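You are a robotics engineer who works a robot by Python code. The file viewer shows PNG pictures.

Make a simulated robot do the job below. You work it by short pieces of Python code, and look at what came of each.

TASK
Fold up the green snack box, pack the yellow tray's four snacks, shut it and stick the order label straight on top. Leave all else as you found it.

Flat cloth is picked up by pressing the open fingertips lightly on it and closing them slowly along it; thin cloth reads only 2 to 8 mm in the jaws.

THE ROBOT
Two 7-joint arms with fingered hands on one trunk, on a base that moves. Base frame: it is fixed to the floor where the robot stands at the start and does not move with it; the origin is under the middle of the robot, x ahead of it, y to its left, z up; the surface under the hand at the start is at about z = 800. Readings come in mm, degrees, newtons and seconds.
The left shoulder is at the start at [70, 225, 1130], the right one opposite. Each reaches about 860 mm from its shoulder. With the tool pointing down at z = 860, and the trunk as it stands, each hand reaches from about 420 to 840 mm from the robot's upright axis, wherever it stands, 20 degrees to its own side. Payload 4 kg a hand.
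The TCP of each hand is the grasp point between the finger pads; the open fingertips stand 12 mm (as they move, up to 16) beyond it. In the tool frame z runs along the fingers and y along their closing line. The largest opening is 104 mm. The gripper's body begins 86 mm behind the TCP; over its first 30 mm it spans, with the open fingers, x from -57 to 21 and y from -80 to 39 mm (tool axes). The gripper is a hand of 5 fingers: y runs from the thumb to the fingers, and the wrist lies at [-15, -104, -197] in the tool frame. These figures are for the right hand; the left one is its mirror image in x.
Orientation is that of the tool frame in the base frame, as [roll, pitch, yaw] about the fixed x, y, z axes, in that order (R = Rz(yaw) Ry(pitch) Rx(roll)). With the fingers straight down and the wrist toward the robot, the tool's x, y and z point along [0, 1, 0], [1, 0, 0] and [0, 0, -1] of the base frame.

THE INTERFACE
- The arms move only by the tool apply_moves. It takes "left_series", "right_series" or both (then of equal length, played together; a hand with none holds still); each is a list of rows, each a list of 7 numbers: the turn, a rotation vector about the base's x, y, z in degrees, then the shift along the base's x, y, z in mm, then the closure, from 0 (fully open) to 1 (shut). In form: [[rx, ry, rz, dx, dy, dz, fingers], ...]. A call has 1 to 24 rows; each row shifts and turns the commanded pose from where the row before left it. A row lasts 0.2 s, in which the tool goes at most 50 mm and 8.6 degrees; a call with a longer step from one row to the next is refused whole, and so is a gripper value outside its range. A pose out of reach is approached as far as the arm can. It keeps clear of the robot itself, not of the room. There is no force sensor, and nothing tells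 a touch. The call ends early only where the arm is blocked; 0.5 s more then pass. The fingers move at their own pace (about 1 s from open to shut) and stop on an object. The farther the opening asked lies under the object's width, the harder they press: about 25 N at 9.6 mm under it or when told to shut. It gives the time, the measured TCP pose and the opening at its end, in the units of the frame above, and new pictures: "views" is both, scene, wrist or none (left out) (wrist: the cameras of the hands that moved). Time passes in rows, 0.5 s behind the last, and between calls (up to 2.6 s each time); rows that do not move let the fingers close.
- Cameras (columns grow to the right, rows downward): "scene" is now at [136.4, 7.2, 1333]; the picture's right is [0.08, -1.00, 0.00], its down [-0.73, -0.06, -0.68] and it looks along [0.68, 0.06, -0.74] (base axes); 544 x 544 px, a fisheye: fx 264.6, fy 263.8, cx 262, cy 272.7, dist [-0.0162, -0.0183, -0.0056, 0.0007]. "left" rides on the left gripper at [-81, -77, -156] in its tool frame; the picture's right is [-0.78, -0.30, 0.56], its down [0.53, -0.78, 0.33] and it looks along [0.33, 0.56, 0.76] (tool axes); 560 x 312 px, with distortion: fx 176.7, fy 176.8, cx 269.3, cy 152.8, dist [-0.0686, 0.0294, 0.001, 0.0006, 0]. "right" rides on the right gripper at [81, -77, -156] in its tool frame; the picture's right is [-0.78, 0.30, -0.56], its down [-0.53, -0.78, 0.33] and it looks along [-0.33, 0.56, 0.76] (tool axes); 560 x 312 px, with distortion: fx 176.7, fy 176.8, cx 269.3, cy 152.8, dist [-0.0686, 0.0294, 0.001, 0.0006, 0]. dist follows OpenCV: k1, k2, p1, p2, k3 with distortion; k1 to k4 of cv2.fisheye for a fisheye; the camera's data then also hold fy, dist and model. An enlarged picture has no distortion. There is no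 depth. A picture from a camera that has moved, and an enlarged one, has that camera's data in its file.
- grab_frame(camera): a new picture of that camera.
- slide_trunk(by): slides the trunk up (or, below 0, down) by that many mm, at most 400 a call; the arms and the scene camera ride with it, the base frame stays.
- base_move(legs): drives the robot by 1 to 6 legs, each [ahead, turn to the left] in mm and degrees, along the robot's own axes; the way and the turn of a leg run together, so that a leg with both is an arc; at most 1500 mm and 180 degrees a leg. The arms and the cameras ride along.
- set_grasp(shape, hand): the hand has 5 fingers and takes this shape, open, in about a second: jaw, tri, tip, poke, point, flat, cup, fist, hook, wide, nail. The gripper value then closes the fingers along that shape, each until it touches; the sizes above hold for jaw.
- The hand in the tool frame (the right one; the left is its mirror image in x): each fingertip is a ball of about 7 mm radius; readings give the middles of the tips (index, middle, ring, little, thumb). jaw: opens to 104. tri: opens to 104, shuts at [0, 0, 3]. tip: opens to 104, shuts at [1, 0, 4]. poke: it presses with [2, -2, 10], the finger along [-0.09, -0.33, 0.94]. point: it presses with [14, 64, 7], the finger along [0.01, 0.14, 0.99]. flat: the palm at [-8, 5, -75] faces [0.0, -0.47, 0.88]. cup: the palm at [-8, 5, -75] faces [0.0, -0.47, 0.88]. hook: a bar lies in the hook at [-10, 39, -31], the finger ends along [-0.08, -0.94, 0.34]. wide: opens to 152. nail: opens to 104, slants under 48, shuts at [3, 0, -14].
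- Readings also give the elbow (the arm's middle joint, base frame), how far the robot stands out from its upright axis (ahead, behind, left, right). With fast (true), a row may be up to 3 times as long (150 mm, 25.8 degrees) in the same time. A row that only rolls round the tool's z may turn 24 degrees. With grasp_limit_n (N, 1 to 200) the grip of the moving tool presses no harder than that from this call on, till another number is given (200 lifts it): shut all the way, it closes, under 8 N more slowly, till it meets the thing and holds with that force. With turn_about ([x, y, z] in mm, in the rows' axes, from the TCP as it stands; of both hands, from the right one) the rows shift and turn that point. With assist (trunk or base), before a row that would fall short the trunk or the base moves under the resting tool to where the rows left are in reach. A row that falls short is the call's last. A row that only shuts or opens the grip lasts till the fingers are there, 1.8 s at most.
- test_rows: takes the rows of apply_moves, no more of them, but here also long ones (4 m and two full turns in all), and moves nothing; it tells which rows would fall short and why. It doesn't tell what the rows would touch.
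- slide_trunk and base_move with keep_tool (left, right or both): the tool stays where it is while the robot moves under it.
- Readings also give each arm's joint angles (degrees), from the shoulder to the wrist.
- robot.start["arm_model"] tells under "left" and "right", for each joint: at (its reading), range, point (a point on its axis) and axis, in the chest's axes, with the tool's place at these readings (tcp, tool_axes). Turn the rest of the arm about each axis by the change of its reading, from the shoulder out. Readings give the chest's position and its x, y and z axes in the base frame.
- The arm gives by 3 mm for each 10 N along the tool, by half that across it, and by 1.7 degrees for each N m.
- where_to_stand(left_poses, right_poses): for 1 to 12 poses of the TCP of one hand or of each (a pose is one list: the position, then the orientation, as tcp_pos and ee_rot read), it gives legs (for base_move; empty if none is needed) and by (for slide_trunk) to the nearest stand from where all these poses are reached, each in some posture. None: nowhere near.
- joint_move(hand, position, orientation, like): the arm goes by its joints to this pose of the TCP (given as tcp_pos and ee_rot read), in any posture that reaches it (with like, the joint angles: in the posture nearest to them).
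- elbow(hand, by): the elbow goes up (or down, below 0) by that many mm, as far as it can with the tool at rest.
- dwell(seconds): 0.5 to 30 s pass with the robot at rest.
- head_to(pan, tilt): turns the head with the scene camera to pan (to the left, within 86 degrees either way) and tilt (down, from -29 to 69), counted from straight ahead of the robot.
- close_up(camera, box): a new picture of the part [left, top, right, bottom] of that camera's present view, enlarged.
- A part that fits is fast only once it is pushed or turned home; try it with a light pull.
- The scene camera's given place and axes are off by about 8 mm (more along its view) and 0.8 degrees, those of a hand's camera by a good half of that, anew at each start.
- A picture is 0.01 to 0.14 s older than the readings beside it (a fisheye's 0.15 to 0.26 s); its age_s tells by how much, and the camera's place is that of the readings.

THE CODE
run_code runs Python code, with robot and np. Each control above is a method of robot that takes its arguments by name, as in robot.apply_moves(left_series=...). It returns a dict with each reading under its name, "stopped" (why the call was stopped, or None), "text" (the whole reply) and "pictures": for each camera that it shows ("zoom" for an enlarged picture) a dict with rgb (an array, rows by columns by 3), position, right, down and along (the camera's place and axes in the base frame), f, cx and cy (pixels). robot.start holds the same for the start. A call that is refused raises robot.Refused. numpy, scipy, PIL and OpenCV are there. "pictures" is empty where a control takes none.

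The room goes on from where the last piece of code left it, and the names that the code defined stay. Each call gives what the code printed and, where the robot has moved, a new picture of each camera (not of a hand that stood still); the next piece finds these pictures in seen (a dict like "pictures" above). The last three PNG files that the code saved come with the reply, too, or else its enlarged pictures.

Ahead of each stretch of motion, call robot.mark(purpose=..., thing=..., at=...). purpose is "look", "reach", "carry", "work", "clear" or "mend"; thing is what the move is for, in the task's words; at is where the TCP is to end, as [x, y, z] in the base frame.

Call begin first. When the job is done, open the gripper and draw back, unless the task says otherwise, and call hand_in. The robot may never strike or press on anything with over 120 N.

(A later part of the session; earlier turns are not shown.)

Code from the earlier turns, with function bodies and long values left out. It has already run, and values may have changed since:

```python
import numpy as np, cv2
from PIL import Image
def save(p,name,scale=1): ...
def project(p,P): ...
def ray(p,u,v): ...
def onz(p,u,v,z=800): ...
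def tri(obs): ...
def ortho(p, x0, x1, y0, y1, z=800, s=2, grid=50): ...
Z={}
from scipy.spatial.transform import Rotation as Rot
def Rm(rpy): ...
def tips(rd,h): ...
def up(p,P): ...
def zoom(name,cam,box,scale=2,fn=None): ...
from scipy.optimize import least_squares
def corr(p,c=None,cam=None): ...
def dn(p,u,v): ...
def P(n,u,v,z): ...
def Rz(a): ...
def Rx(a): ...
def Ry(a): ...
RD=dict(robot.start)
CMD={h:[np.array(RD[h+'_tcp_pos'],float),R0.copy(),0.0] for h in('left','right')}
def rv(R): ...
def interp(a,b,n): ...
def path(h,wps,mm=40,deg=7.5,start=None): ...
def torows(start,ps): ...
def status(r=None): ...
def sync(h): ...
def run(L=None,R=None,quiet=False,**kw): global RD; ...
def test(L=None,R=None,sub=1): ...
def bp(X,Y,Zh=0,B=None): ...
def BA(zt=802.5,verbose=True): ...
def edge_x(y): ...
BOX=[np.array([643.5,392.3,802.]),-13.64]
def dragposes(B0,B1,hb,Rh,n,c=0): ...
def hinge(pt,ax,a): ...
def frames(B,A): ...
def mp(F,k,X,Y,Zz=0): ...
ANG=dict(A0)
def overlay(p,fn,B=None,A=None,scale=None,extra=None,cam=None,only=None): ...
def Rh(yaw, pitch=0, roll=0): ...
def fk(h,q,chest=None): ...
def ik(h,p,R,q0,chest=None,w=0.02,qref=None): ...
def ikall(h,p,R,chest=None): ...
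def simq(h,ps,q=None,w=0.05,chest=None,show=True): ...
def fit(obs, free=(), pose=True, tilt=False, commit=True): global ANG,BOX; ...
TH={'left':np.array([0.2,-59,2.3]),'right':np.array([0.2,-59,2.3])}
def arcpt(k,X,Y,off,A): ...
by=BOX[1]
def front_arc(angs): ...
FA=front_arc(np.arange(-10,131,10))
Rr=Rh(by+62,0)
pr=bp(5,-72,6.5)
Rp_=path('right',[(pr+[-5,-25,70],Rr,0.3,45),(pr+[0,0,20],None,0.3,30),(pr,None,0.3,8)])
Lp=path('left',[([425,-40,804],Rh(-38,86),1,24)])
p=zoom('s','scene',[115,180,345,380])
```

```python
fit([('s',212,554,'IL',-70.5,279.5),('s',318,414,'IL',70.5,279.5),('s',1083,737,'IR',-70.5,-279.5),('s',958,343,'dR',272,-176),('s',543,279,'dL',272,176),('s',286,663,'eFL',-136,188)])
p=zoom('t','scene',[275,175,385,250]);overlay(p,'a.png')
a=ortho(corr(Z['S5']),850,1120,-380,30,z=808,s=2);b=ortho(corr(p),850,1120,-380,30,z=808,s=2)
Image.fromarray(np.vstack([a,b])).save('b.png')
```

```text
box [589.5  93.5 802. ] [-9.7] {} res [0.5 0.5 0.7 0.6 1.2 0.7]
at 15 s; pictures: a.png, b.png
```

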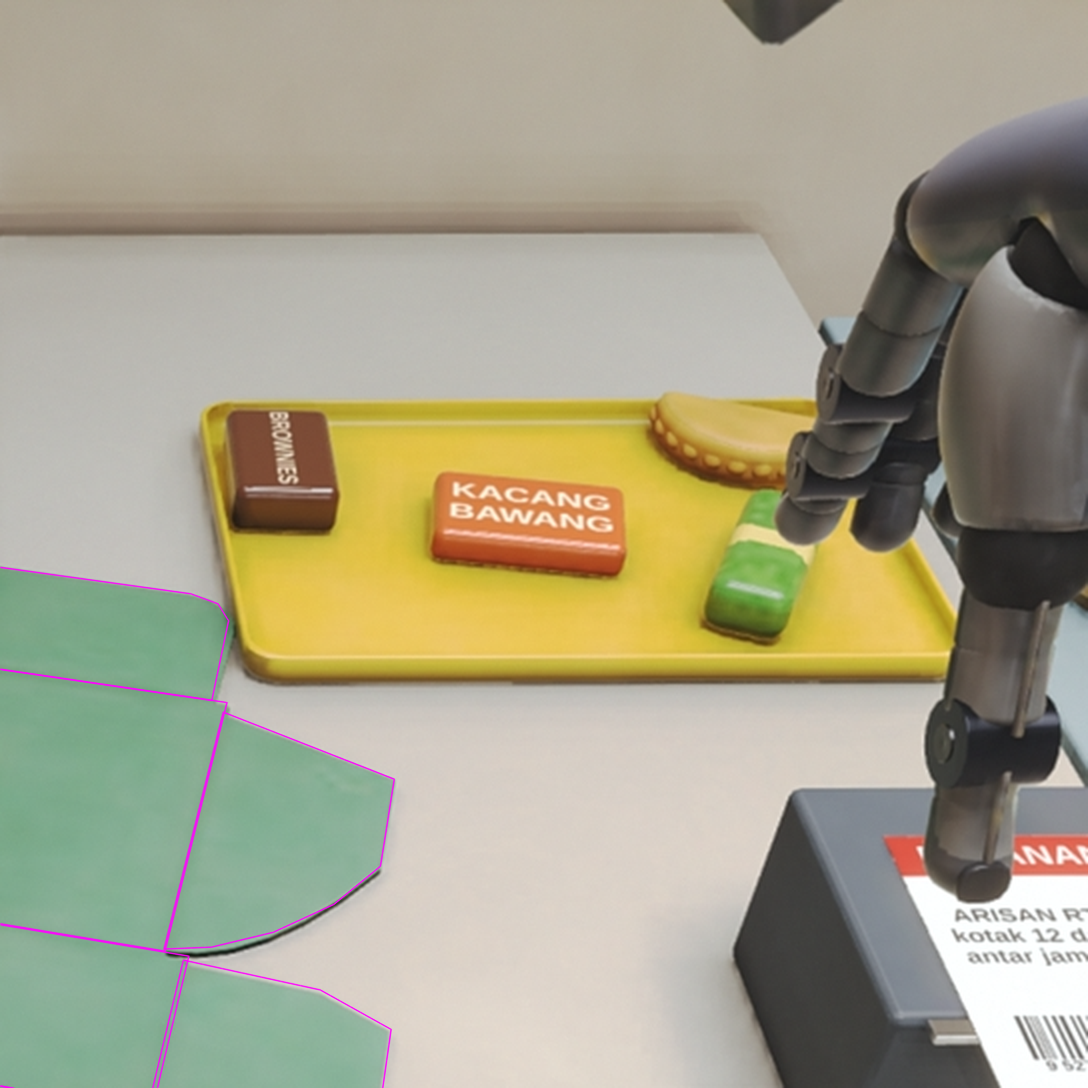

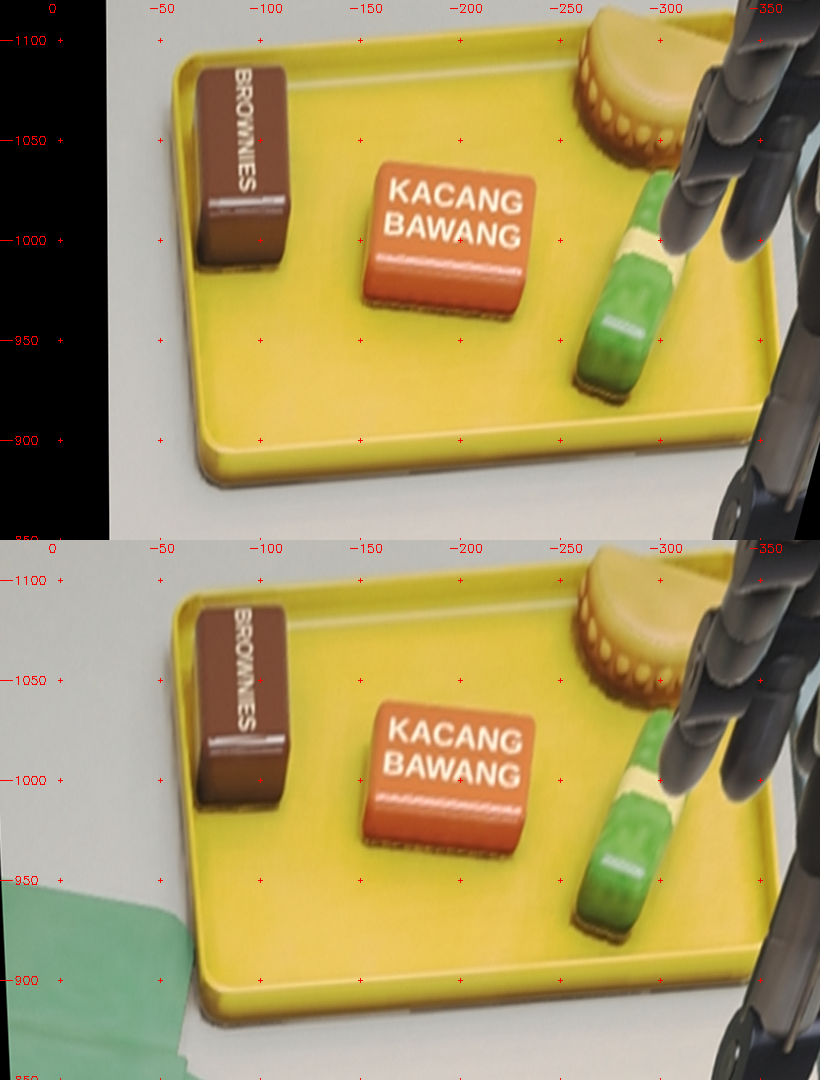

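```python
for yw,xx,yy in[(-22,418,-42),(-22,420,-25),(-23,418,-60)]:
    Lp=path('left',[([xx,yy,804],Rh(yw,86),1,10)],deg=3)
    test(L=Lp); _=simq('left',Lp[-1:])
```

```text
every row is in reach
left fingertips at the last pose, as now bent (base frame): [[417.0, -51.0, 810.0], [424.0, -33.0, 809.0], [426.0, -17.0, 809.0], [420.0, 1.0, 807.0], [418.0, -44.0, 798.0]]
0 [ -24.  -16.  -15.   90.  152.  -52. -172.] 0.0 [-40. 131. 833.]
every row is in reach
left fingertips at the last pose, as now bent (base frame): [[419.0, -34.0, 810.0], [426.0, -16.0, 809.0], [428.0, 0.0, 809.0], [422.0, 17.0, 807.0], [420.0, -27.0, 798.0]]
0 [ -23.  -12.  -15.   91.  155.  -51. -172.] 0.0 [-40. 148. 828.]
left hand would fall short: row 4, 5 (row 4: the arm would meet the robot's body; short by 3.0 mm and 2.0 degrees; another posture of the arm reaches the last pose; with assist the robot looks for a place from which the rows are in reach)
left fingertips at the last pose, as now bent (base frame): [[417.0, -69.0, 810.0], [424.0, -52.0, 809.0], [427.0, -35.0, 809.0], [421.0, -18.0, 807.0], [418.0, -62.0, 798.0]]
0 [ -23.  -17.  -15.   88.  150.  -53. -172.] 0.0 [-36. 121. 834.]
at 15 s; pictures: scene
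```

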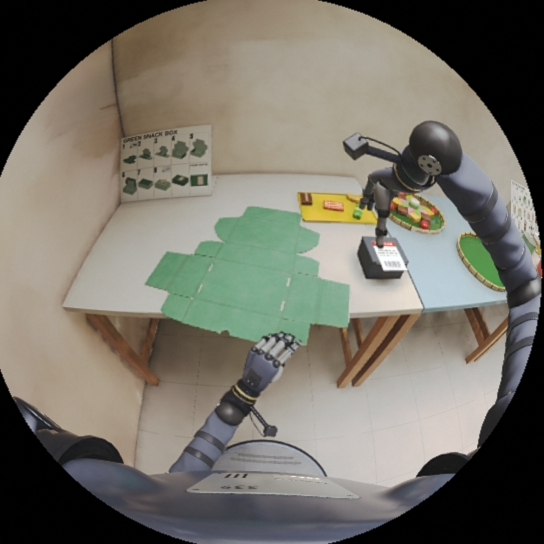

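```python
Lp=path('left',[([414,-32,804],Rh(-22,86),1,10)],deg=2.7)
test(L=Lp)
robot.mark(purpose='carry',thing='green snack box',at=[414,-32,804])
run(L=Lp)
p=zoom('s','scene',[115,180,345,380]);overlay(p,'b.png',only=[])
```

```text
every row is in reach
left fingertips at the last pose, as now bent (base frame): [[413.0, -41.0, 810.0], [420.0, -24.0, 809.0], [422.0, -7.0, 809.0], [416.0, 10.0, 807.0], [414.0, -34.0, 798.0]]
left tcp [415.5 -34.8 804.5] err [ 1.5 -2.8  0.5] rot err [ 0.3 -0.1 -4.2] w 0.0 elbow [-31.8, 174.0, 819.6] q [-21.8, -7.7, -19.6, 91.6, 158.4, -49.8, -172.4]
right tcp [ 536.  -163.3 1066.5] err [0.9 0.3 1.4] rot err [ 0.   0.  -0.1] w 103.3 elbow [327.5, -432.2, 1117.9] q [84.7, 41.8, -57.9, 112.9, -117.8, 102.0, -120.8]
at 16 s; pictures: scene, left, b.png
```

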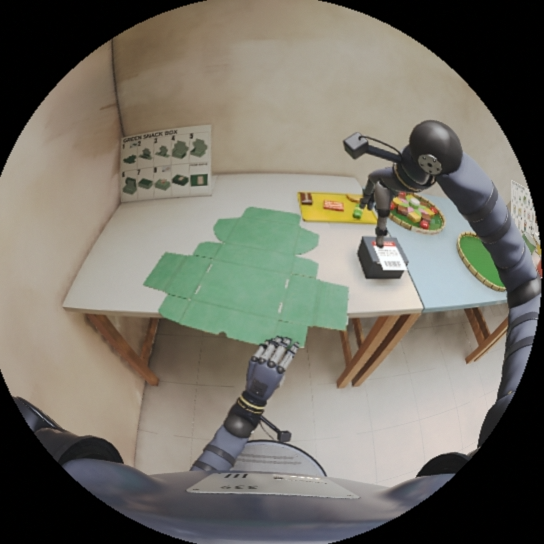

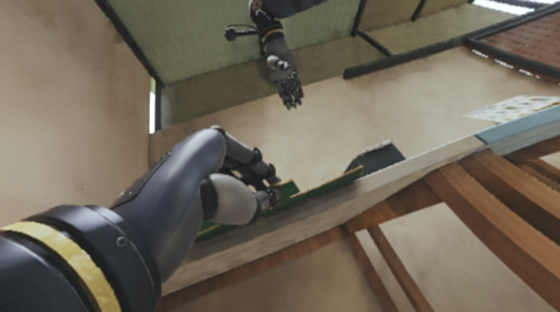

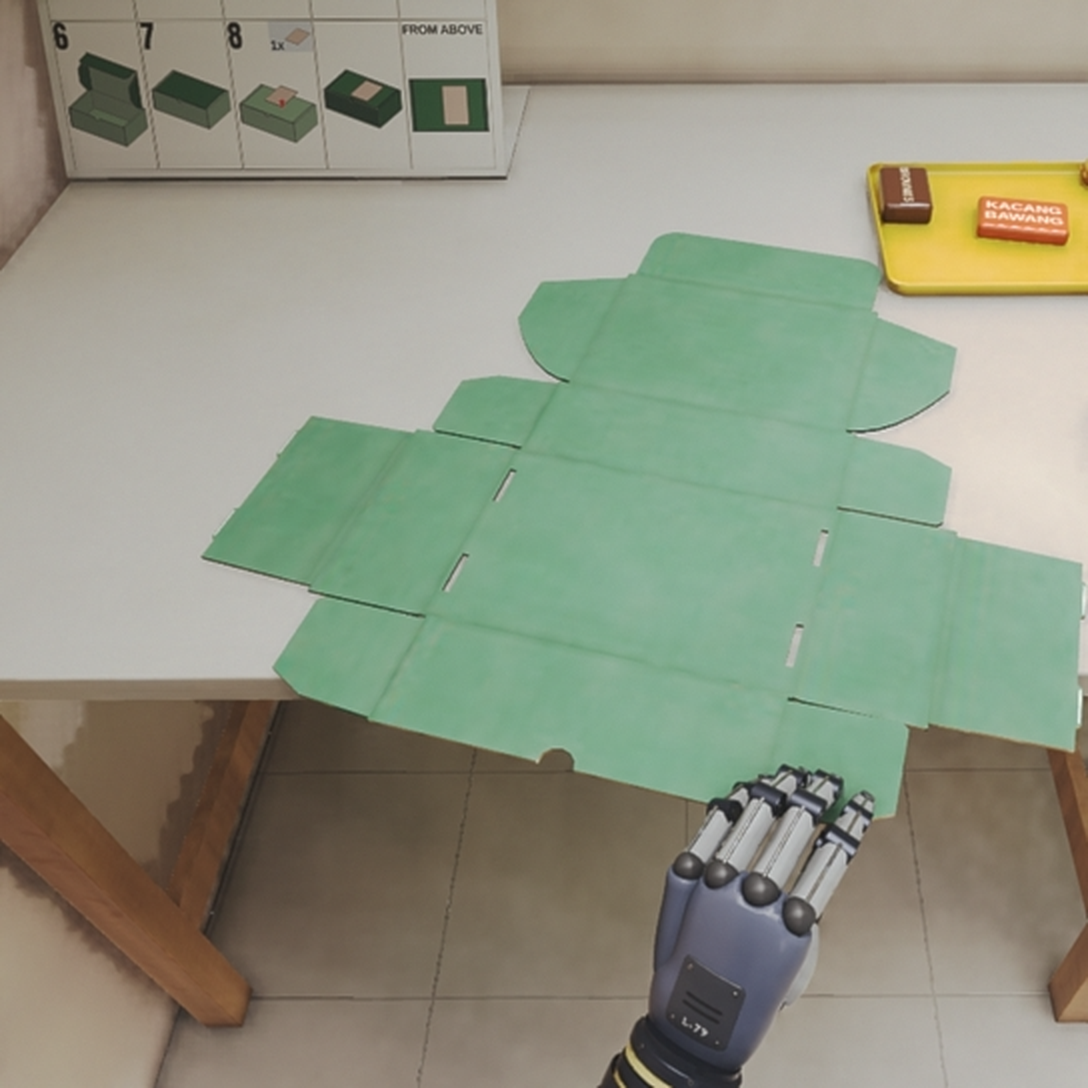

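```python
fit([('s',202,557,'IL',-70.5,279.5),('s',311,416,'IL',70.5,279.5),('s',1074,749,'IR',-70.5,-279.5),('s',956,348,'dR',272,-176),('s',540,282,'dL',272,176),('s',274,666,'eFL',-136,188)])
by=BOX[1]
def thumb(c,h='left'): return np.array([0.2,-(7+52*(1-c)),2.0])
def front_arc(angs,Y=24,yaw=-15,c=0.6):
    out=[]
    for a in angs:
        pit=np.interp(a,[-10,0,45,90,135],[56,56,42,22,8]); R=Rh(by+yaw,pit)
        t=arcpt('F',-140,Y,-9.5,{'F':a}); out.append([t-R@thumb(c),R,c])
    return out
FA=front_arc(np.arange(-10,131,10))
print(FA[0][0],FA[-1][0],[edge_x(y) for y in (130,150)],arcpt('F',-140,24,-9.5,{'F':0}))
ikall('left',FA[0][0]+[-30,0,0],FA[0][1]);print();ikall('left',FA[-1][0],FA[-1][1])
Rr=Rh(by+72,0); pr=bp(22,-85,6.5);print();ikall('right',pr+[0,0,60],Rr)
```

```text
box [583.5  98.5 802. ] [-10.3] {} res [0.7 0.2 0.9 0.2 0.6 0.8]
[465.04286698 140.52079563 806.04376966] [567.47489872 118.4412155  862.18839521] [490.58, 488.9] [450.02268961 147.09900577 792.5       ]
[-25.  30. -15. 122.  40.   6. -21.] 0.0 [-37. 385. 860.]
[ -25.   32.  -14.  121. -164.   -5. -172.] 14.5 [-30. 397. 865.]
[  1.  57. -55. 122. -87. -39. 122.] 0.0 [ 83. 494. 938.]
[-26.  28. -13. 122.  10.   4.   7.] 0.0 [-43. 373. 856.]
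[  4.  59. -59. 122.  94.  41. -57.] 0.0 [ 93. 497. 944.]
[-27.  22. -10. 122. -50.   7.  65.] 0.0 [-53. 347. 848.]
[-13.  50. -37. 122.  87.  27. -58.] 0.0 [ 35. 468. 908.]

[ 36.  32. -36. 111.  34. -74.  21.] 0.0 [252. 389. 909.]
[  38.   34.  -39.  111. -145.   72. -157.] 0.0 [255. 397. 917.]
[ 27.  15. -18. 111.  25. -84.   3.] 0.0 [231. 302. 851.]
[ 44.  39. -48. 111.  38. -68.  30.] 0.0 [264. 421. 948.]
[ 113.   37. -147.  108.  164.   19.  -44.] 51.4 [ 325.  414. 1221.]
[  24.    4.   -9.  111. -162.   88.  172.] 0.0 [222. 244. 837.]
[  51.   43.  -57.  111. -140.   64. -145.] 0.0 [273. 437. 978.]

[ 57.  15. -49.  83.  60. -76. -13.] 0.0 [ 346. -295.  963.]
[  97.   23. -111.   87.  -90.   34. -172.] 17.3 [ 380. -335. 1158.]
[ 43.  -7. -16.  83.  31. -95. -32.] 0.0 [ 306. -180.  903.]
[ 61.  18. -57.  83.  65. -70. -10.] 0.0 [ 354. -313.  986.]
[ 80.  24. -86.  83.  84. -52.  -4.] 0.0 [ 374. -342. 1077.]
[ 101.   20. -118.   83.  -70.   31.  172.] 0.1 [ 382. -320. 1180.]
[  97.   23. -111.   87.  -90.   34. -172.] 17.3 [ 380. -335. 1159.]
at 16 s; pictures: none, as the robot has not moved
```

```python
def rpy(R): return Rot.from_matrix(R).as_euler('xyz',degrees=True)
sync('left')
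pb=CMD['left'][0]+[-42,22,0]
qb,e=ik('left',pb,Rh(-32,84),RD['left_joint angles'],w=0.05);print(qb.round(),e)
ppre=FA[0][0]+[-45,8,0]
qe,e=ik('left',ppre,FA[0][1],[-25,30,-15,122,40,6,-21]);print(qe.round(),e)
for t in np.linspace(0,1,8):
    p,R,J=fk('left',qb+(qe-qb)*t);print(p.round(),R[:,2].round(2),J[3].round())
qr0=np.array(RD['right_joint angles']);prh=pr+[-10,-50,110]
qr,e=ik('right',prh,Rr,[61,25,-57,90,65,-70,-10]);print(qr.round(),e)
for t in np.linspace(0,1,8):
    p,R,J=fk('right',qr0+(qr-qr0)*t);print(p.round(),R[:,2].round(2),J[3].round())
```

```text
[ -27.    0.  -21.   99.  159.  -48. -167.] 0.014436442968952246
[-29.  32. -15. 123.  40.   8. -21.] 0.00070212056463907
[374. -13. 804.] [ 0.84 -0.53 -0.1 ] [-65. 220. 827.]
[358. -24. 770.] [ 0.69 -0.65 -0.3 ] [-65. 246. 828.]
[351. -11. 733.] [ 0.57 -0.65 -0.51] [-65. 273. 831.]
[356.  21. 706.] [ 0.5  -0.56 -0.66] [-64. 298. 836.]
[371.  63. 698.] [ 0.5  -0.45 -0.74] [-61. 324. 842.]
[392. 105. 713.] [ 0.56 -0.36 -0.75] [-58. 349. 851.]
[411. 136. 751.] [ 0.66 -0.32 -0.68] [-54. 373. 861.]
[420. 149. 806.] [ 0.75 -0.35 -0.56] [-49. 396. 872.]
[ 64.  26. -54.  90.  71. -75. -10.] 0.0011954890986097615
[ 534. -165. 1066.] [-0. -0. -1.] [ 326. -433. 1116.]
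[ 482.  -26. 1084.] [-0.34  0.59 -0.74] [ 333. -422. 1102.]
[ 450.   50. 1188.] [-0.52  0.86  0.  ] [ 339. -412. 1087.]
[ 503.   43. 1296.] [-0.17  0.68  0.72] [ 344. -401. 1072.]
[ 624.   -9. 1307.] [0.53 0.27 0.8 ] [ 347. -390. 1057.]
[ 717.  -51. 1193.] [ 0.99 -0.02  0.16] [ 349. -378. 1041.]
[ 701.  -54. 1028.] [ 0.75 -0.06 -0.66] [ 349. -367. 1024.]
[580. -39. 918.] [ 0.  0. -1.] [ 348. -355. 1008.]
at 16 s; pictures: none, as the robot has not moved
```

```python
robot.mark(purpose='clear',thing='green snack box',at=pb.round().tolist())
run(L=path('left',[(CMD['left'][0]+[0,0,-2],None,0.75),(None,None,0.65),(pb,Rh(-32,84),0.6,25)]),quiet=True)
def jm(h,p,R,like):
    global RD
    try:
        r=robot.joint_move(hand=h,position=[float(v) for v in p],orientation=[float(v) for v in rpy(R)],like=[float(v) for v in like])
    except robot.Refused as e:
        print('REFUSED',e);return False
    RD=r;CMD[h][0]=np.array(p,float);CMD[h][1]=R.copy();print('t',r['t'],r['stopped']);return True
robot.mark(purpose='reach',thing='green snack box',at=ppre.round().tolist())
jm('left',ppre,FA[0][1],qe)
robot.mark(purpose='reach',thing='green snack box',at=prh.round().tolist())
jm('right',prh,Rr,qr)
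status()
```

```text
t 21.9 None
t 27.4 None
left tcp [419.5 150.3 804.8] err [-0.5  1.8 -1.2] rot err [0.1 0.2 0.2] w 43.3 elbow [-46.7, 397.3, 872.7] q [-28.5, 32.5, -15.1, 123.2, 44.6, 8.5, -25.1]
right tcp [581.8 -40.3 918.1] err [ 1.9 -1.2 -0.4] rot err [ 0.2  0.2 -0.1] w 103.9 elbow [347.6, -353.9, 1003.2] q [63.0, 25.2, -52.2, 89.7, 70.2, -76.5, -10.2]
at 27 s; pictures: scene, right, left
```

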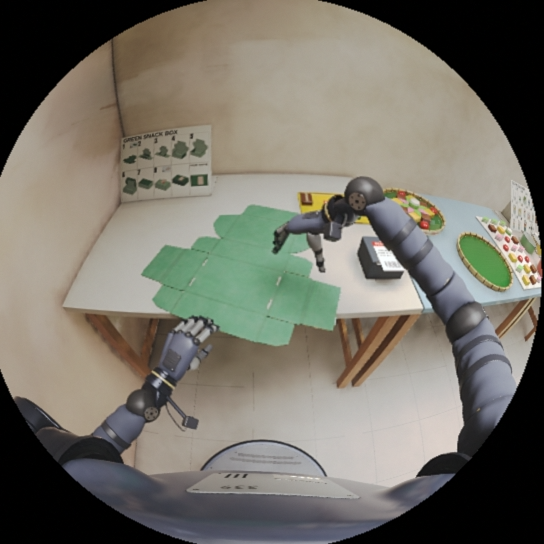

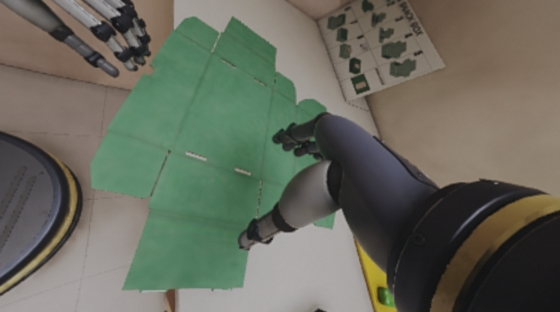

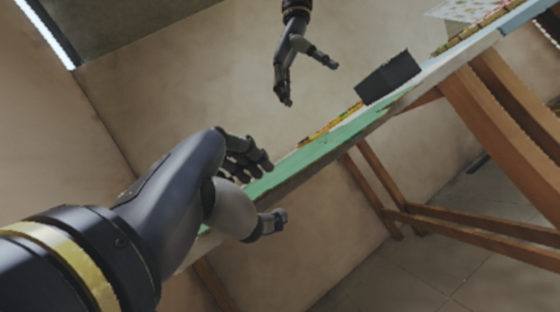

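```python
p=zoom('s','scene',[125,185,355,385]);overlay(p,'a.png')
p=zoom('r','right',[70,0,400,312]);overlay(p,'b.png')
```

```text
at 27 s; pictures: a.png, b.png
```

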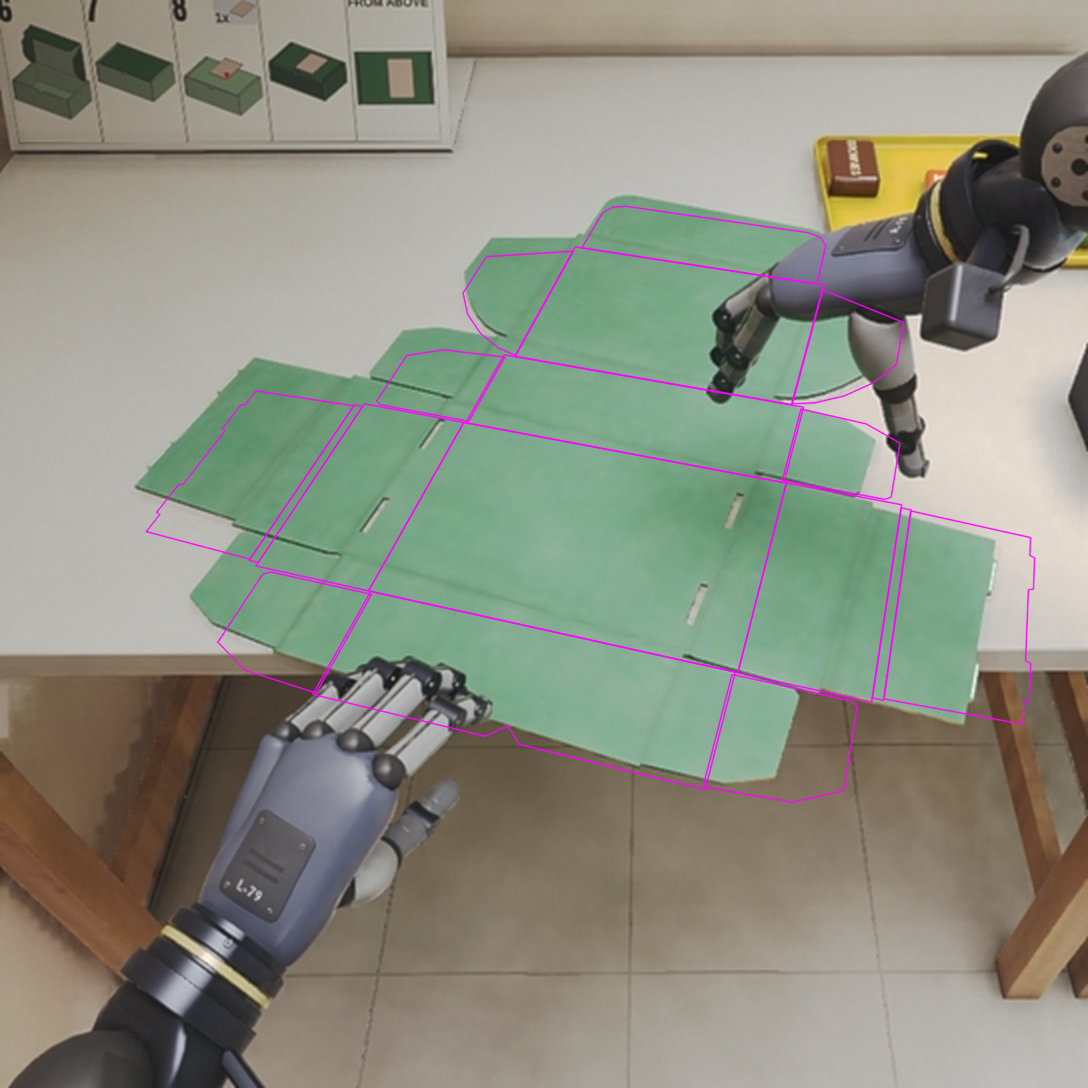

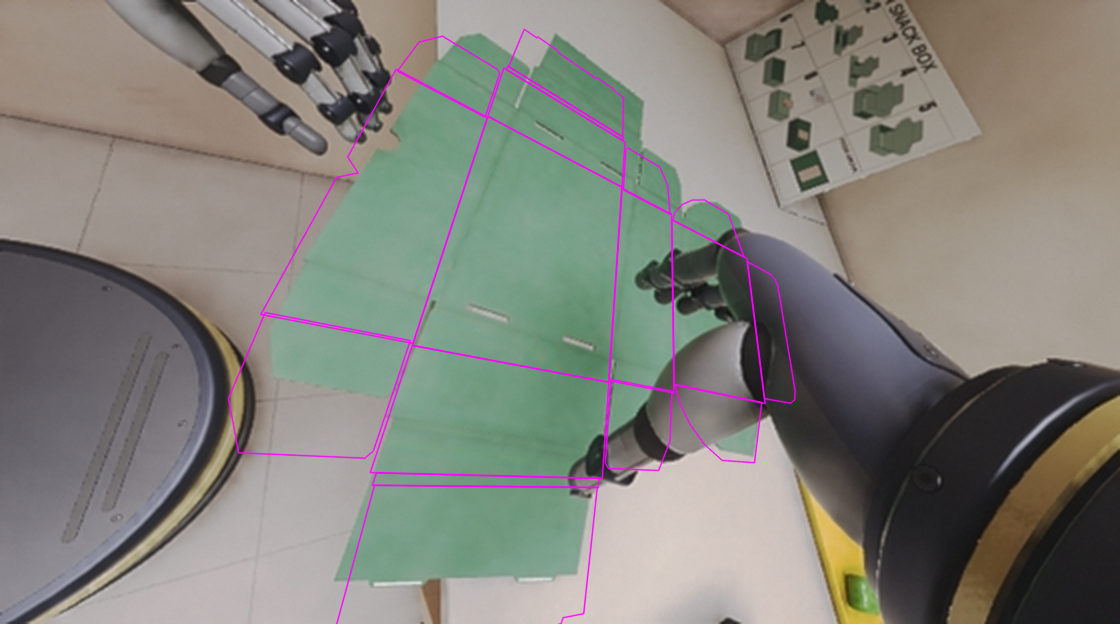

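```python
fit([('s',136,486,'IL',-70.5,279.5),('s',255,357,'IL',70.5,279.5),('s',963,721,'IR',-70.5,-279.5),('s',994,541,'IR',70.5,-279.5),('s',491,238,'dL',272,176),('s',191,596,'eFL',-136,188),('s',776,776,'eFR',-136,-188),('r',335,579,'IR',-70.5,-279.5),('r',578,572,'IR',70.5,-279.5),('r',556,36,'IL',-70.5,279.5)])
by=BOX[1]
for Y in(-50,-30,-20,24): q=bp(-154,Y);print(Y,q,edge_x(q[1])-q[0])
print(RD['left_fingertips'])
FA=front_arc(np.arange(-10,131,10),Y=-24,yaw=-2)
Rr=Rh(by+78,0); pr=bp(30,-118,6.5)
Lp=path('left',[(FA[0][0]+[-25,0,0],FA[0][1],0.6,25),(FA[0][0],None,0.6,15)])
Rp_=path('right',[(pr+[0,0,25],Rr,0.35,35),(pr,None,0.35,8)])
test(L=Lp+FA,R=Rp_)
```

```text
box [602.1 122.3 802. ] [-14.6] {} res [1.8 0.9 0.6 1.5 0.3 2.9 1.8 1.9 2.7 3.9]
-50 [440.46166601 112.83448204 802.        ] 51.56023750338079
-30 [445.51922902 132.18444473 802.        ] 44.87727761769247
-20 [448.04801053 141.85942608 802.        ] 41.535797674848254
24 [459.17464918 184.42934401 802.        ] 26.83328592633393
[[-5.8, 27.6, 2.2], [10.4, 28.0, 4.0], [26.2, 29.4, -0.3], [42.7, 30.0, -12.9], [0.2, -28.5, 3.0]]
every row is in reach
left fingertips at the last pose, as now bent (base frame): [[603.0, 89.0, 864.0], [608.0, 105.0, 863.0], [613.0, 120.0, 867.0], [617.0, 135.0, 879.0], [551.0, 111.0, 854.0]]
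right fingertips at the last pose, as now bent (base frame): [[622.0, 55.0, 806.0], [638.0, 48.0, 805.0], [653.0, 41.0, 809.0], [665.0, 32.0, 828.0], [575.0, -52.0, 807.0]]
at 27 s; pictures: scene
```

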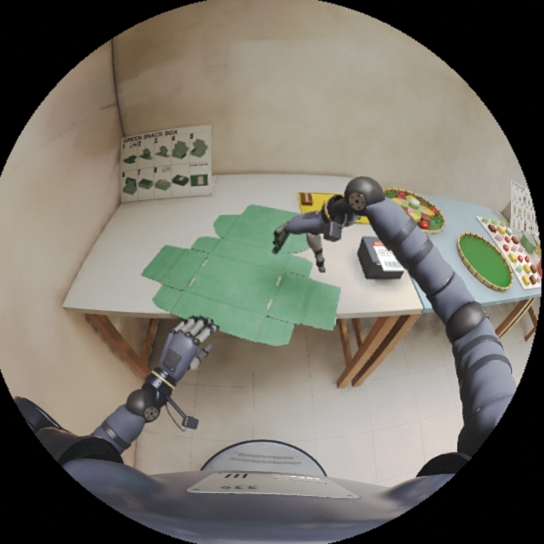

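```python
robot.mark(purpose='reach',thing='green snack box',at=pr.round().tolist())
run(L=Lp,R=Rp_)
robot.mark(purpose='work',thing='green snack box front wall',at=FA[-1][0].round().tolist())
run(L=FA[1:8]); ANG['F']=60
p=zoom('s','scene',[140,215,340,375]);overlay(p,'a.png')
p=zoom('r','right',[0,0,330,312]);overlay(p,'b.png')
```

```text
left tcp [476.7 129.6 805.6] err [ 0.4 -0.  -0.4] rot err [-0. -0.  0.] w 43.3 elbow [-33.1, 286.3, 821.7] q [-21.7, 11.5, -11.1, 118.8, 39.2, -2.5, -32.7]
right tcp [601.4   2.9 813.9] err [0.1 2.4 5.4] rot err [ 0. -0.  0.] w 66.8 elbow [344.0, -311.6, 968.0] q [57.4, 17.6, -57.8, 76.2, 65.7, -64.9, -18.6]
left tcp [501.8 125.  868.3] err [-1.4  2.7 -0.4] rot err [ 0.   0.  -0.2] w 42.5 elbow [54.6, 204.3, 799.6] q [-6.2, -3.3, -4.8, 132.4, 12.6, -56.2, -14.6]
right tcp [601.4   3.1 816.3] err [0.1 2.6 7.8] rot err [ 0.   0.  -0.2] w 63.3 elbow [344.9, -310.3, 968.9] q [57.5, 17.8, -57.7, 76.4, 65.7, -65.1, -18.4]
at 31 s; pictures: scene, right, left, a.png, b.png
```

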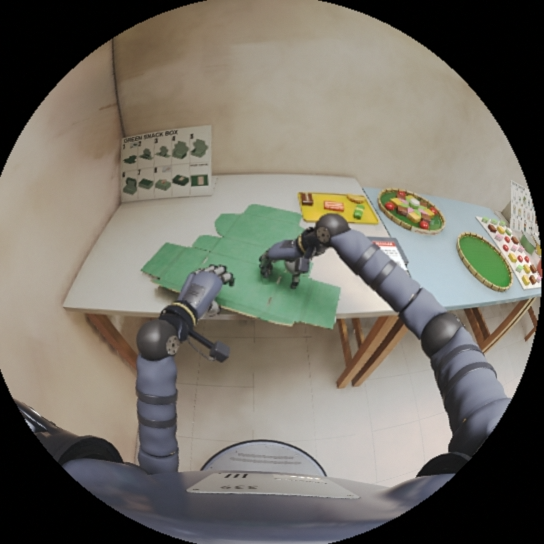

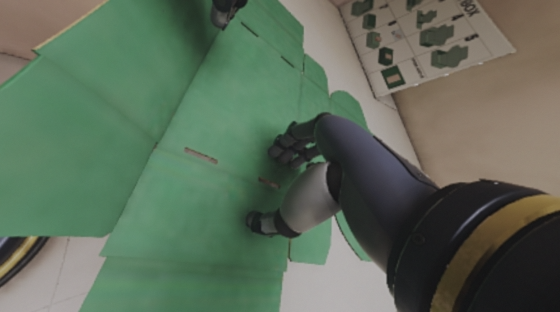

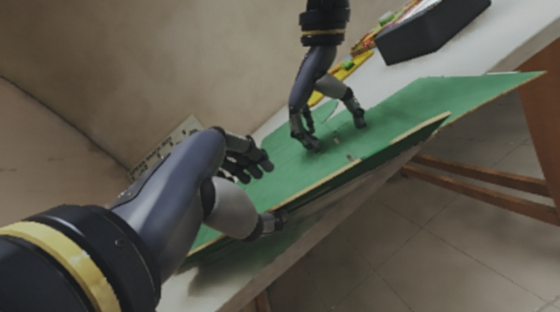

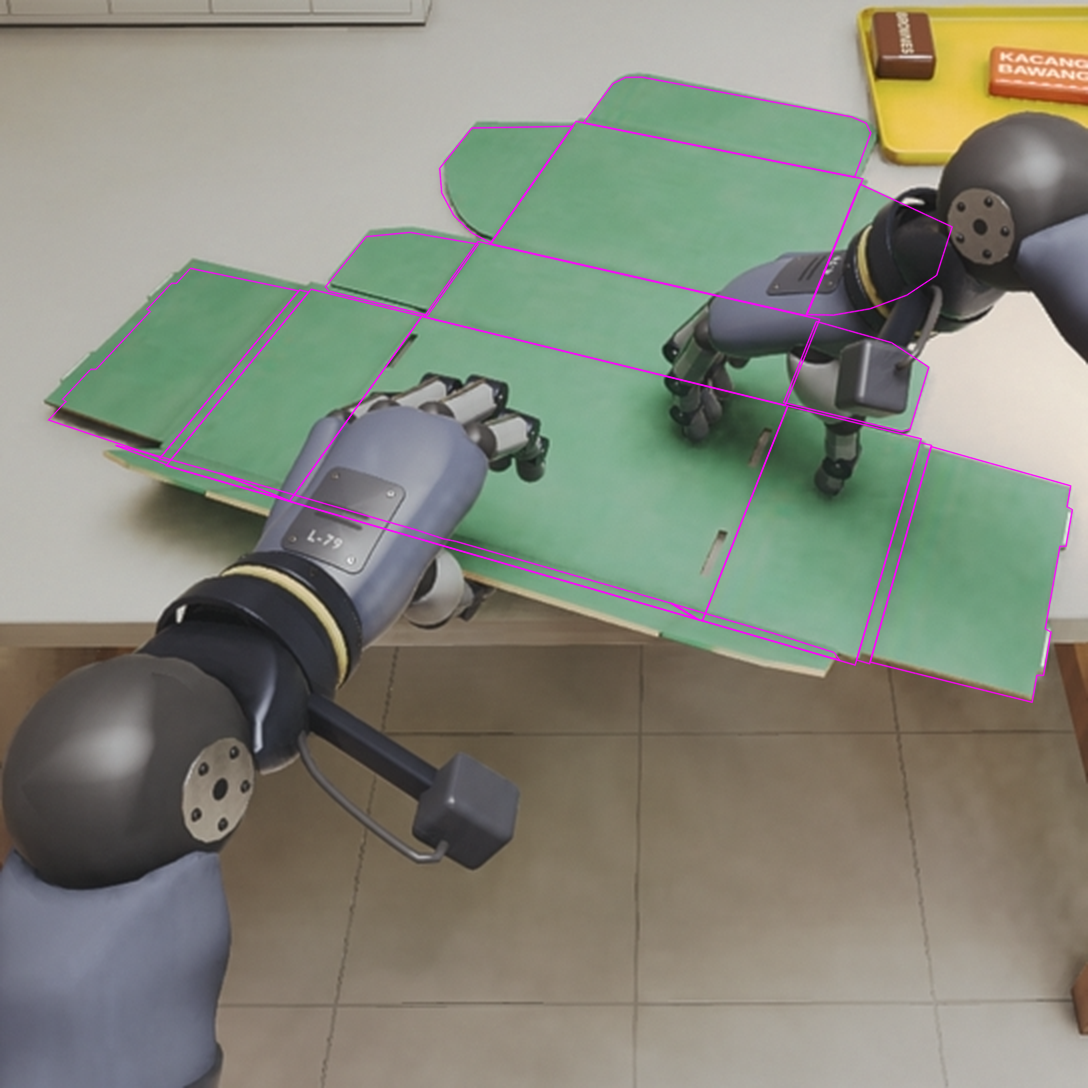

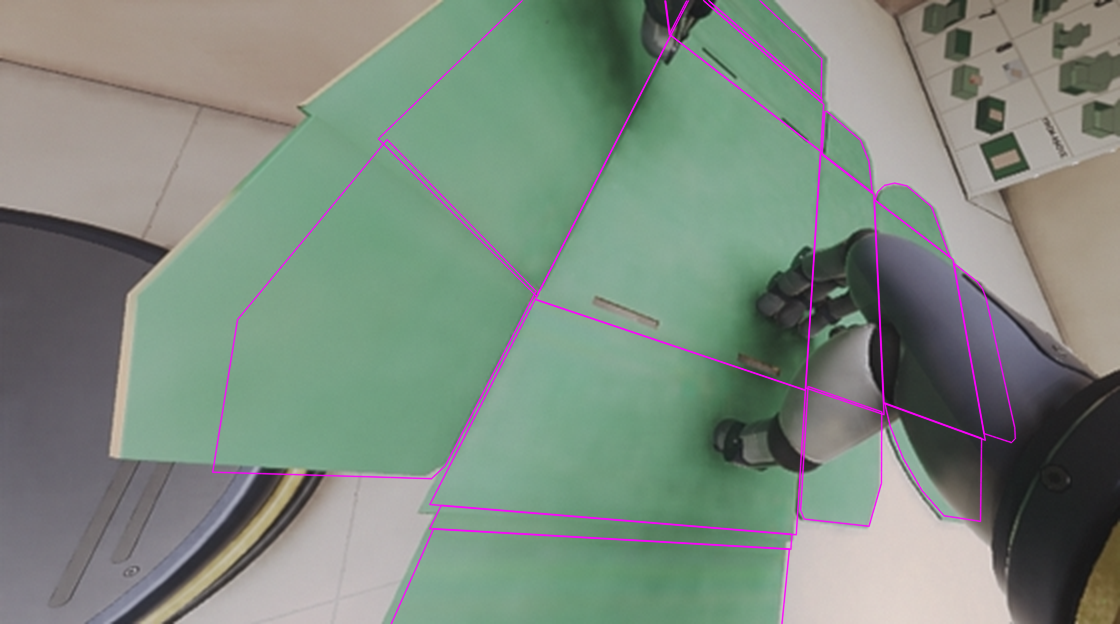

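```python
run(L=FA[8:]); ANG['F']=125
p=zoom('s','scene',[140,215,340,375]);overlay(p,'a.png')
p=zoom('r','right',[0,0,330,312]);overlay(p,'b.png')
print(RD['left_fingertips'],RD['right_fingertips'])
```

```text
left tcp [574.8 101.9 863.2] err [-3.2 -0.7  1. ] rot err [-0.  -0.   0.3] w 41.4 elbow [230.9, 263.9, 845.8] q [26.5, 7.3, -18.7, 110.7, 11.8, -86.5, 8.2]
right tcp [600.9   2.6 814.1] err [-0.4  2.1  5.6] rot err [ 0.1 -0.  -0.1] w 63.8 elbow [345.4, -311.4, 966.5] q [57.3, 17.8, -57.8, 76.4, 65.6, -64.8, -18.5]
[[-5.8, 27.6, 2.2], [10.4, 28.0, 4.0], [26.2, 29.4, -0.3], [42.7, 30.0, -12.9], [0.9, -27.1, 2.3]] [[5.2, 40.2, 3.8], [-11.2, 41.3, 2.5], [-27.3, 41.8, 0.0], [-41.5, 40.0, -12.0], [-0.8, -40.3, 2.7]]
at 33 s; pictures: scene, right, left, a.png, b.png
```

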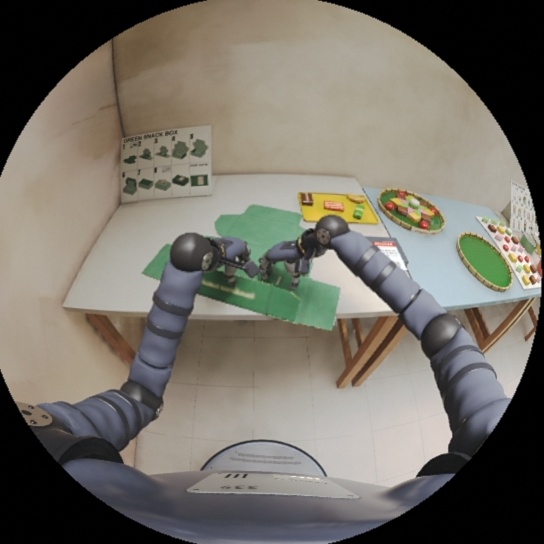

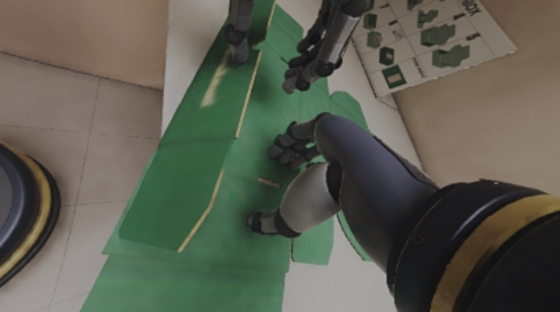

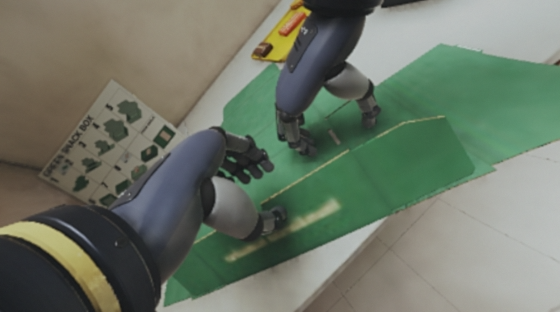

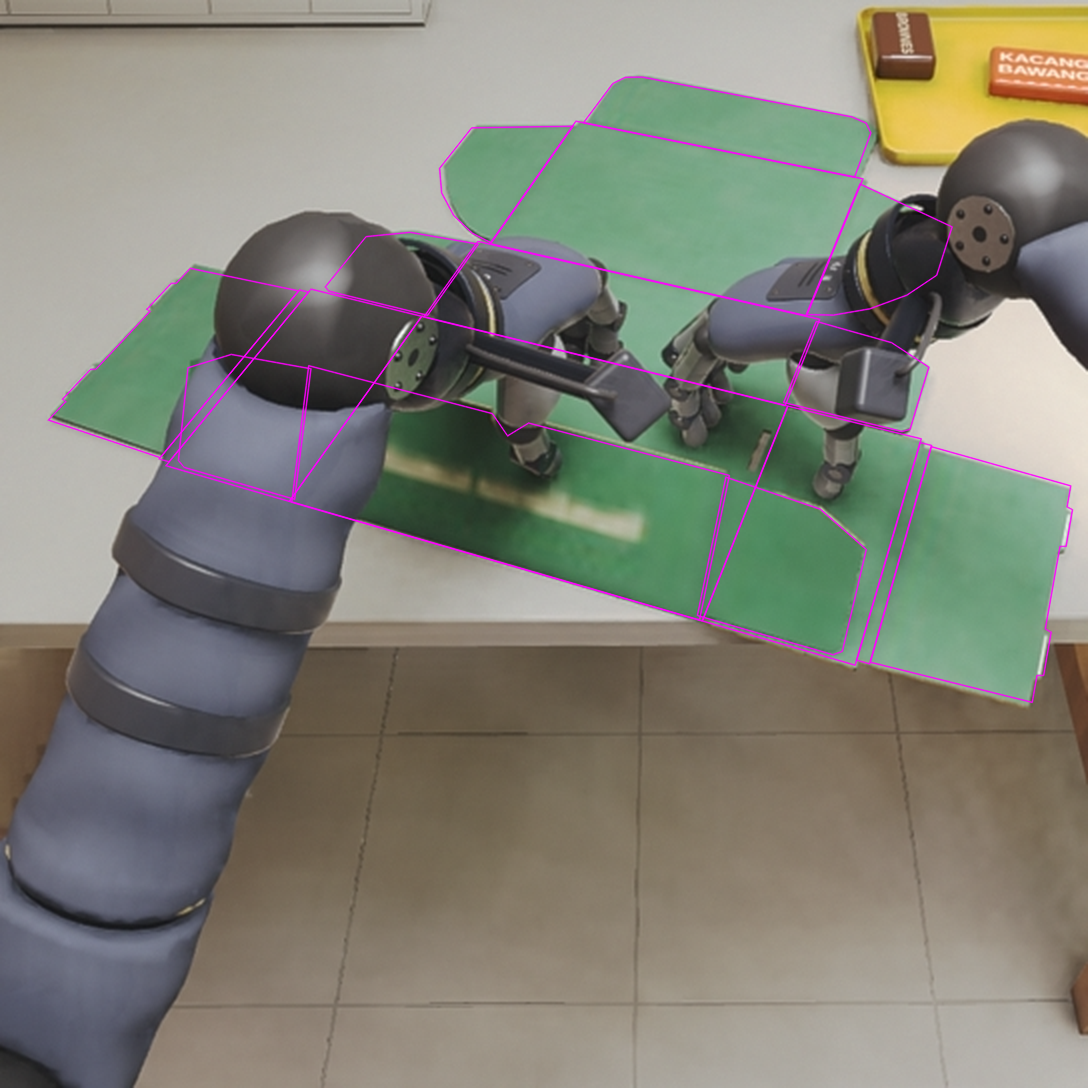

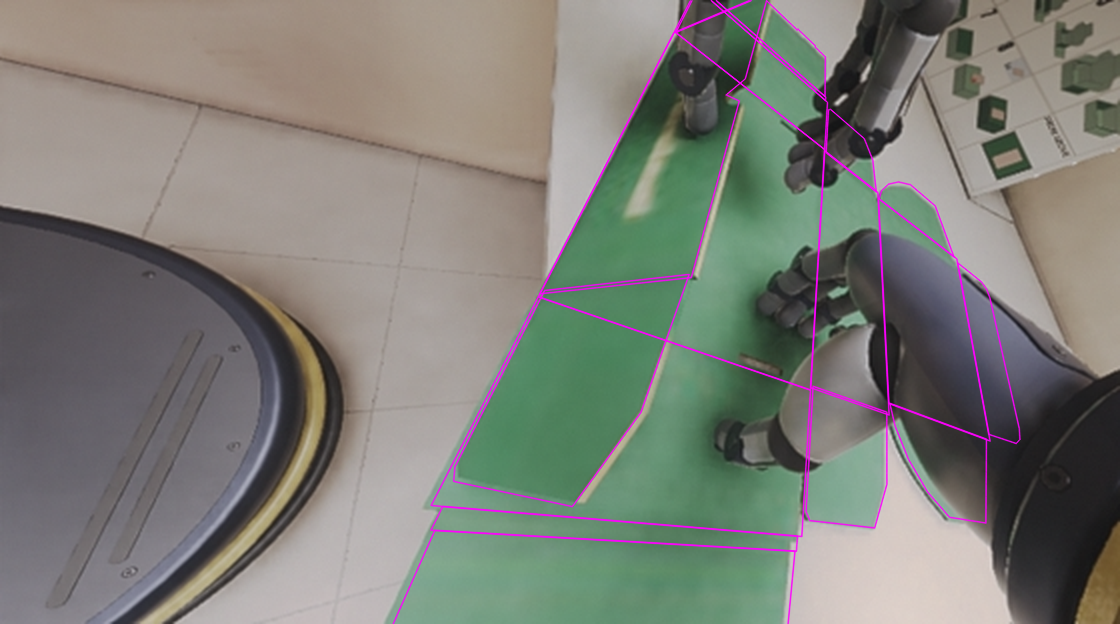

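```python
q=bp(-73,-24,52)
robot.mark(purpose='work',thing='green snack box front wall',at=q.round().tolist())
run(L=path('left',[(q,Rh(by,3),0.6,14)])); ANG['F']=90
p=zoom('s','scene',[140,215,340,375]);overlay(p,'a.png')
p=zoom('r','right',[0,0,330,312]);overlay(p,'b.png')
```

```text
left tcp [525.7 117.2 854.7] err [ 0.3 -0.3  0.7] rot err [-0.4 -0.2  0.1] w 43.0 elbow [225.0, 305.3, 846.4] q [25.3, 14.8, -23.1, 118.1, 16.2, -94.8, 17.5]
right tcp [600.9   2.6 814.1] err [-0.4  2.1  5.6] rot err [ 0.1 -0.  -0.1] w 63.8 elbow [345.4, -311.4, 966.5] q [57.3, 17.8, -57.7, 76.5, 65.6, -64.9, -18.5]
at 35 s; pictures: scene, left, a.png, b.png
```

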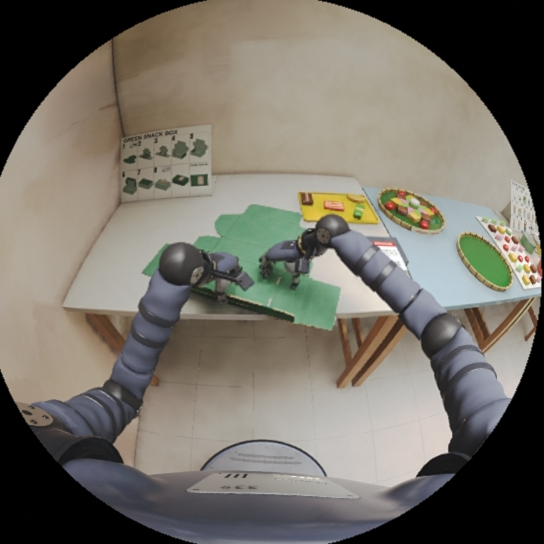

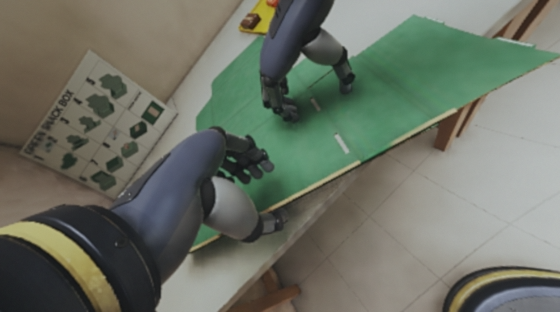

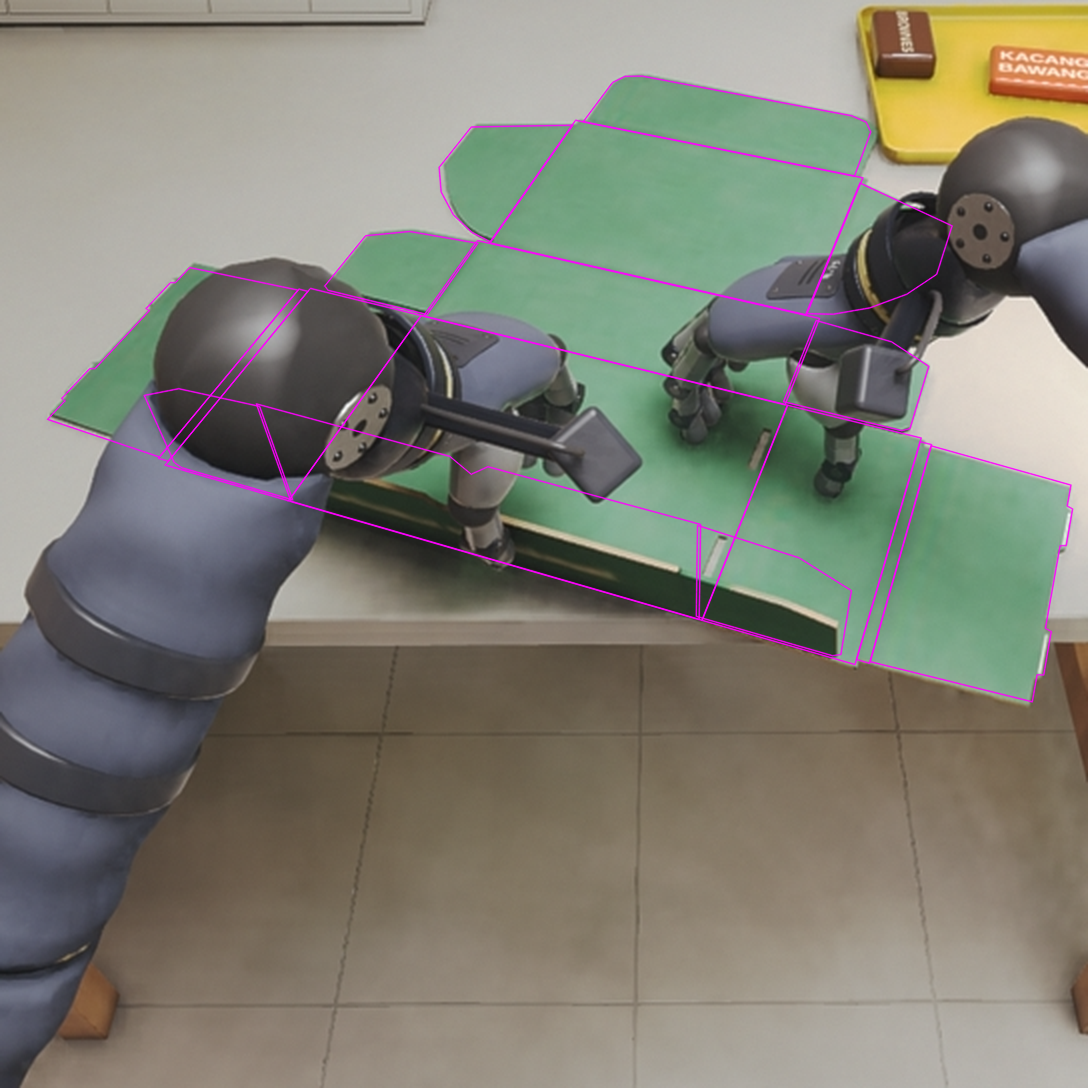

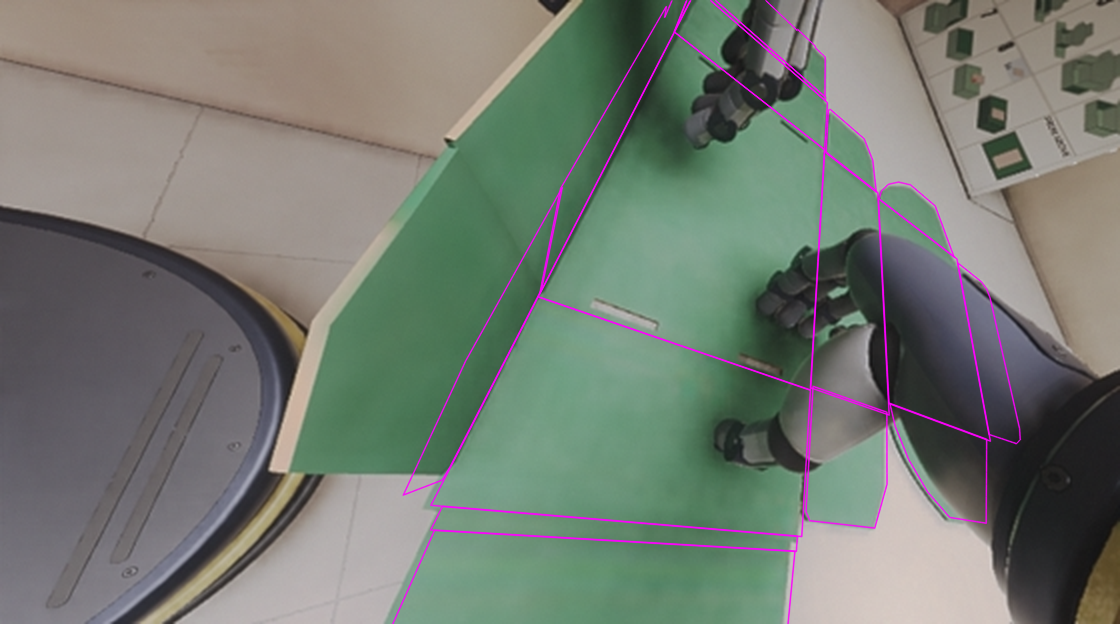

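```python
fit([('r',447,140,'F',-154.3,-116),('r',271,471,'eFR',-136,-188),('s',680,569,'F',-154.3,-116)],free=['F'],pose=False)
q=bp(-85,-24,52)
run(L=path('left',[(q,None,0.0,4)]))
p=zoom('s','scene',[140,215,340,375]);overlay(p,'a.png')
p=zoom('r','right',[0,0,330,312]);overlay(p,'b.png')
```

```text
box [602.1 122.3 802. ] [-14.6] {'F': np.float64(70.9)} res [1.5 3.3 1.6]
left tcp [513.9 120.5 854.2] err [ 0.1 -0.   0.2] rot err [-0.4 -0.2  0.1] w 97.3 elbow [219.2, 308.1, 844.8] q [23.8, 15.5, -22.8, 120.4, 16.3, -95.5, 17.8]
right tcp [601.    2.6 814.1] err [-0.3  2.1  5.6] rot err [ 0.1 -0.  -0.1] w 63.8 elbow [345.4, -311.4, 966.5] q [57.3, 17.8, -57.7, 76.5, 65.6, -64.9, -18.5]
at 39 s; pictures: scene, left, a.png, b.png
```

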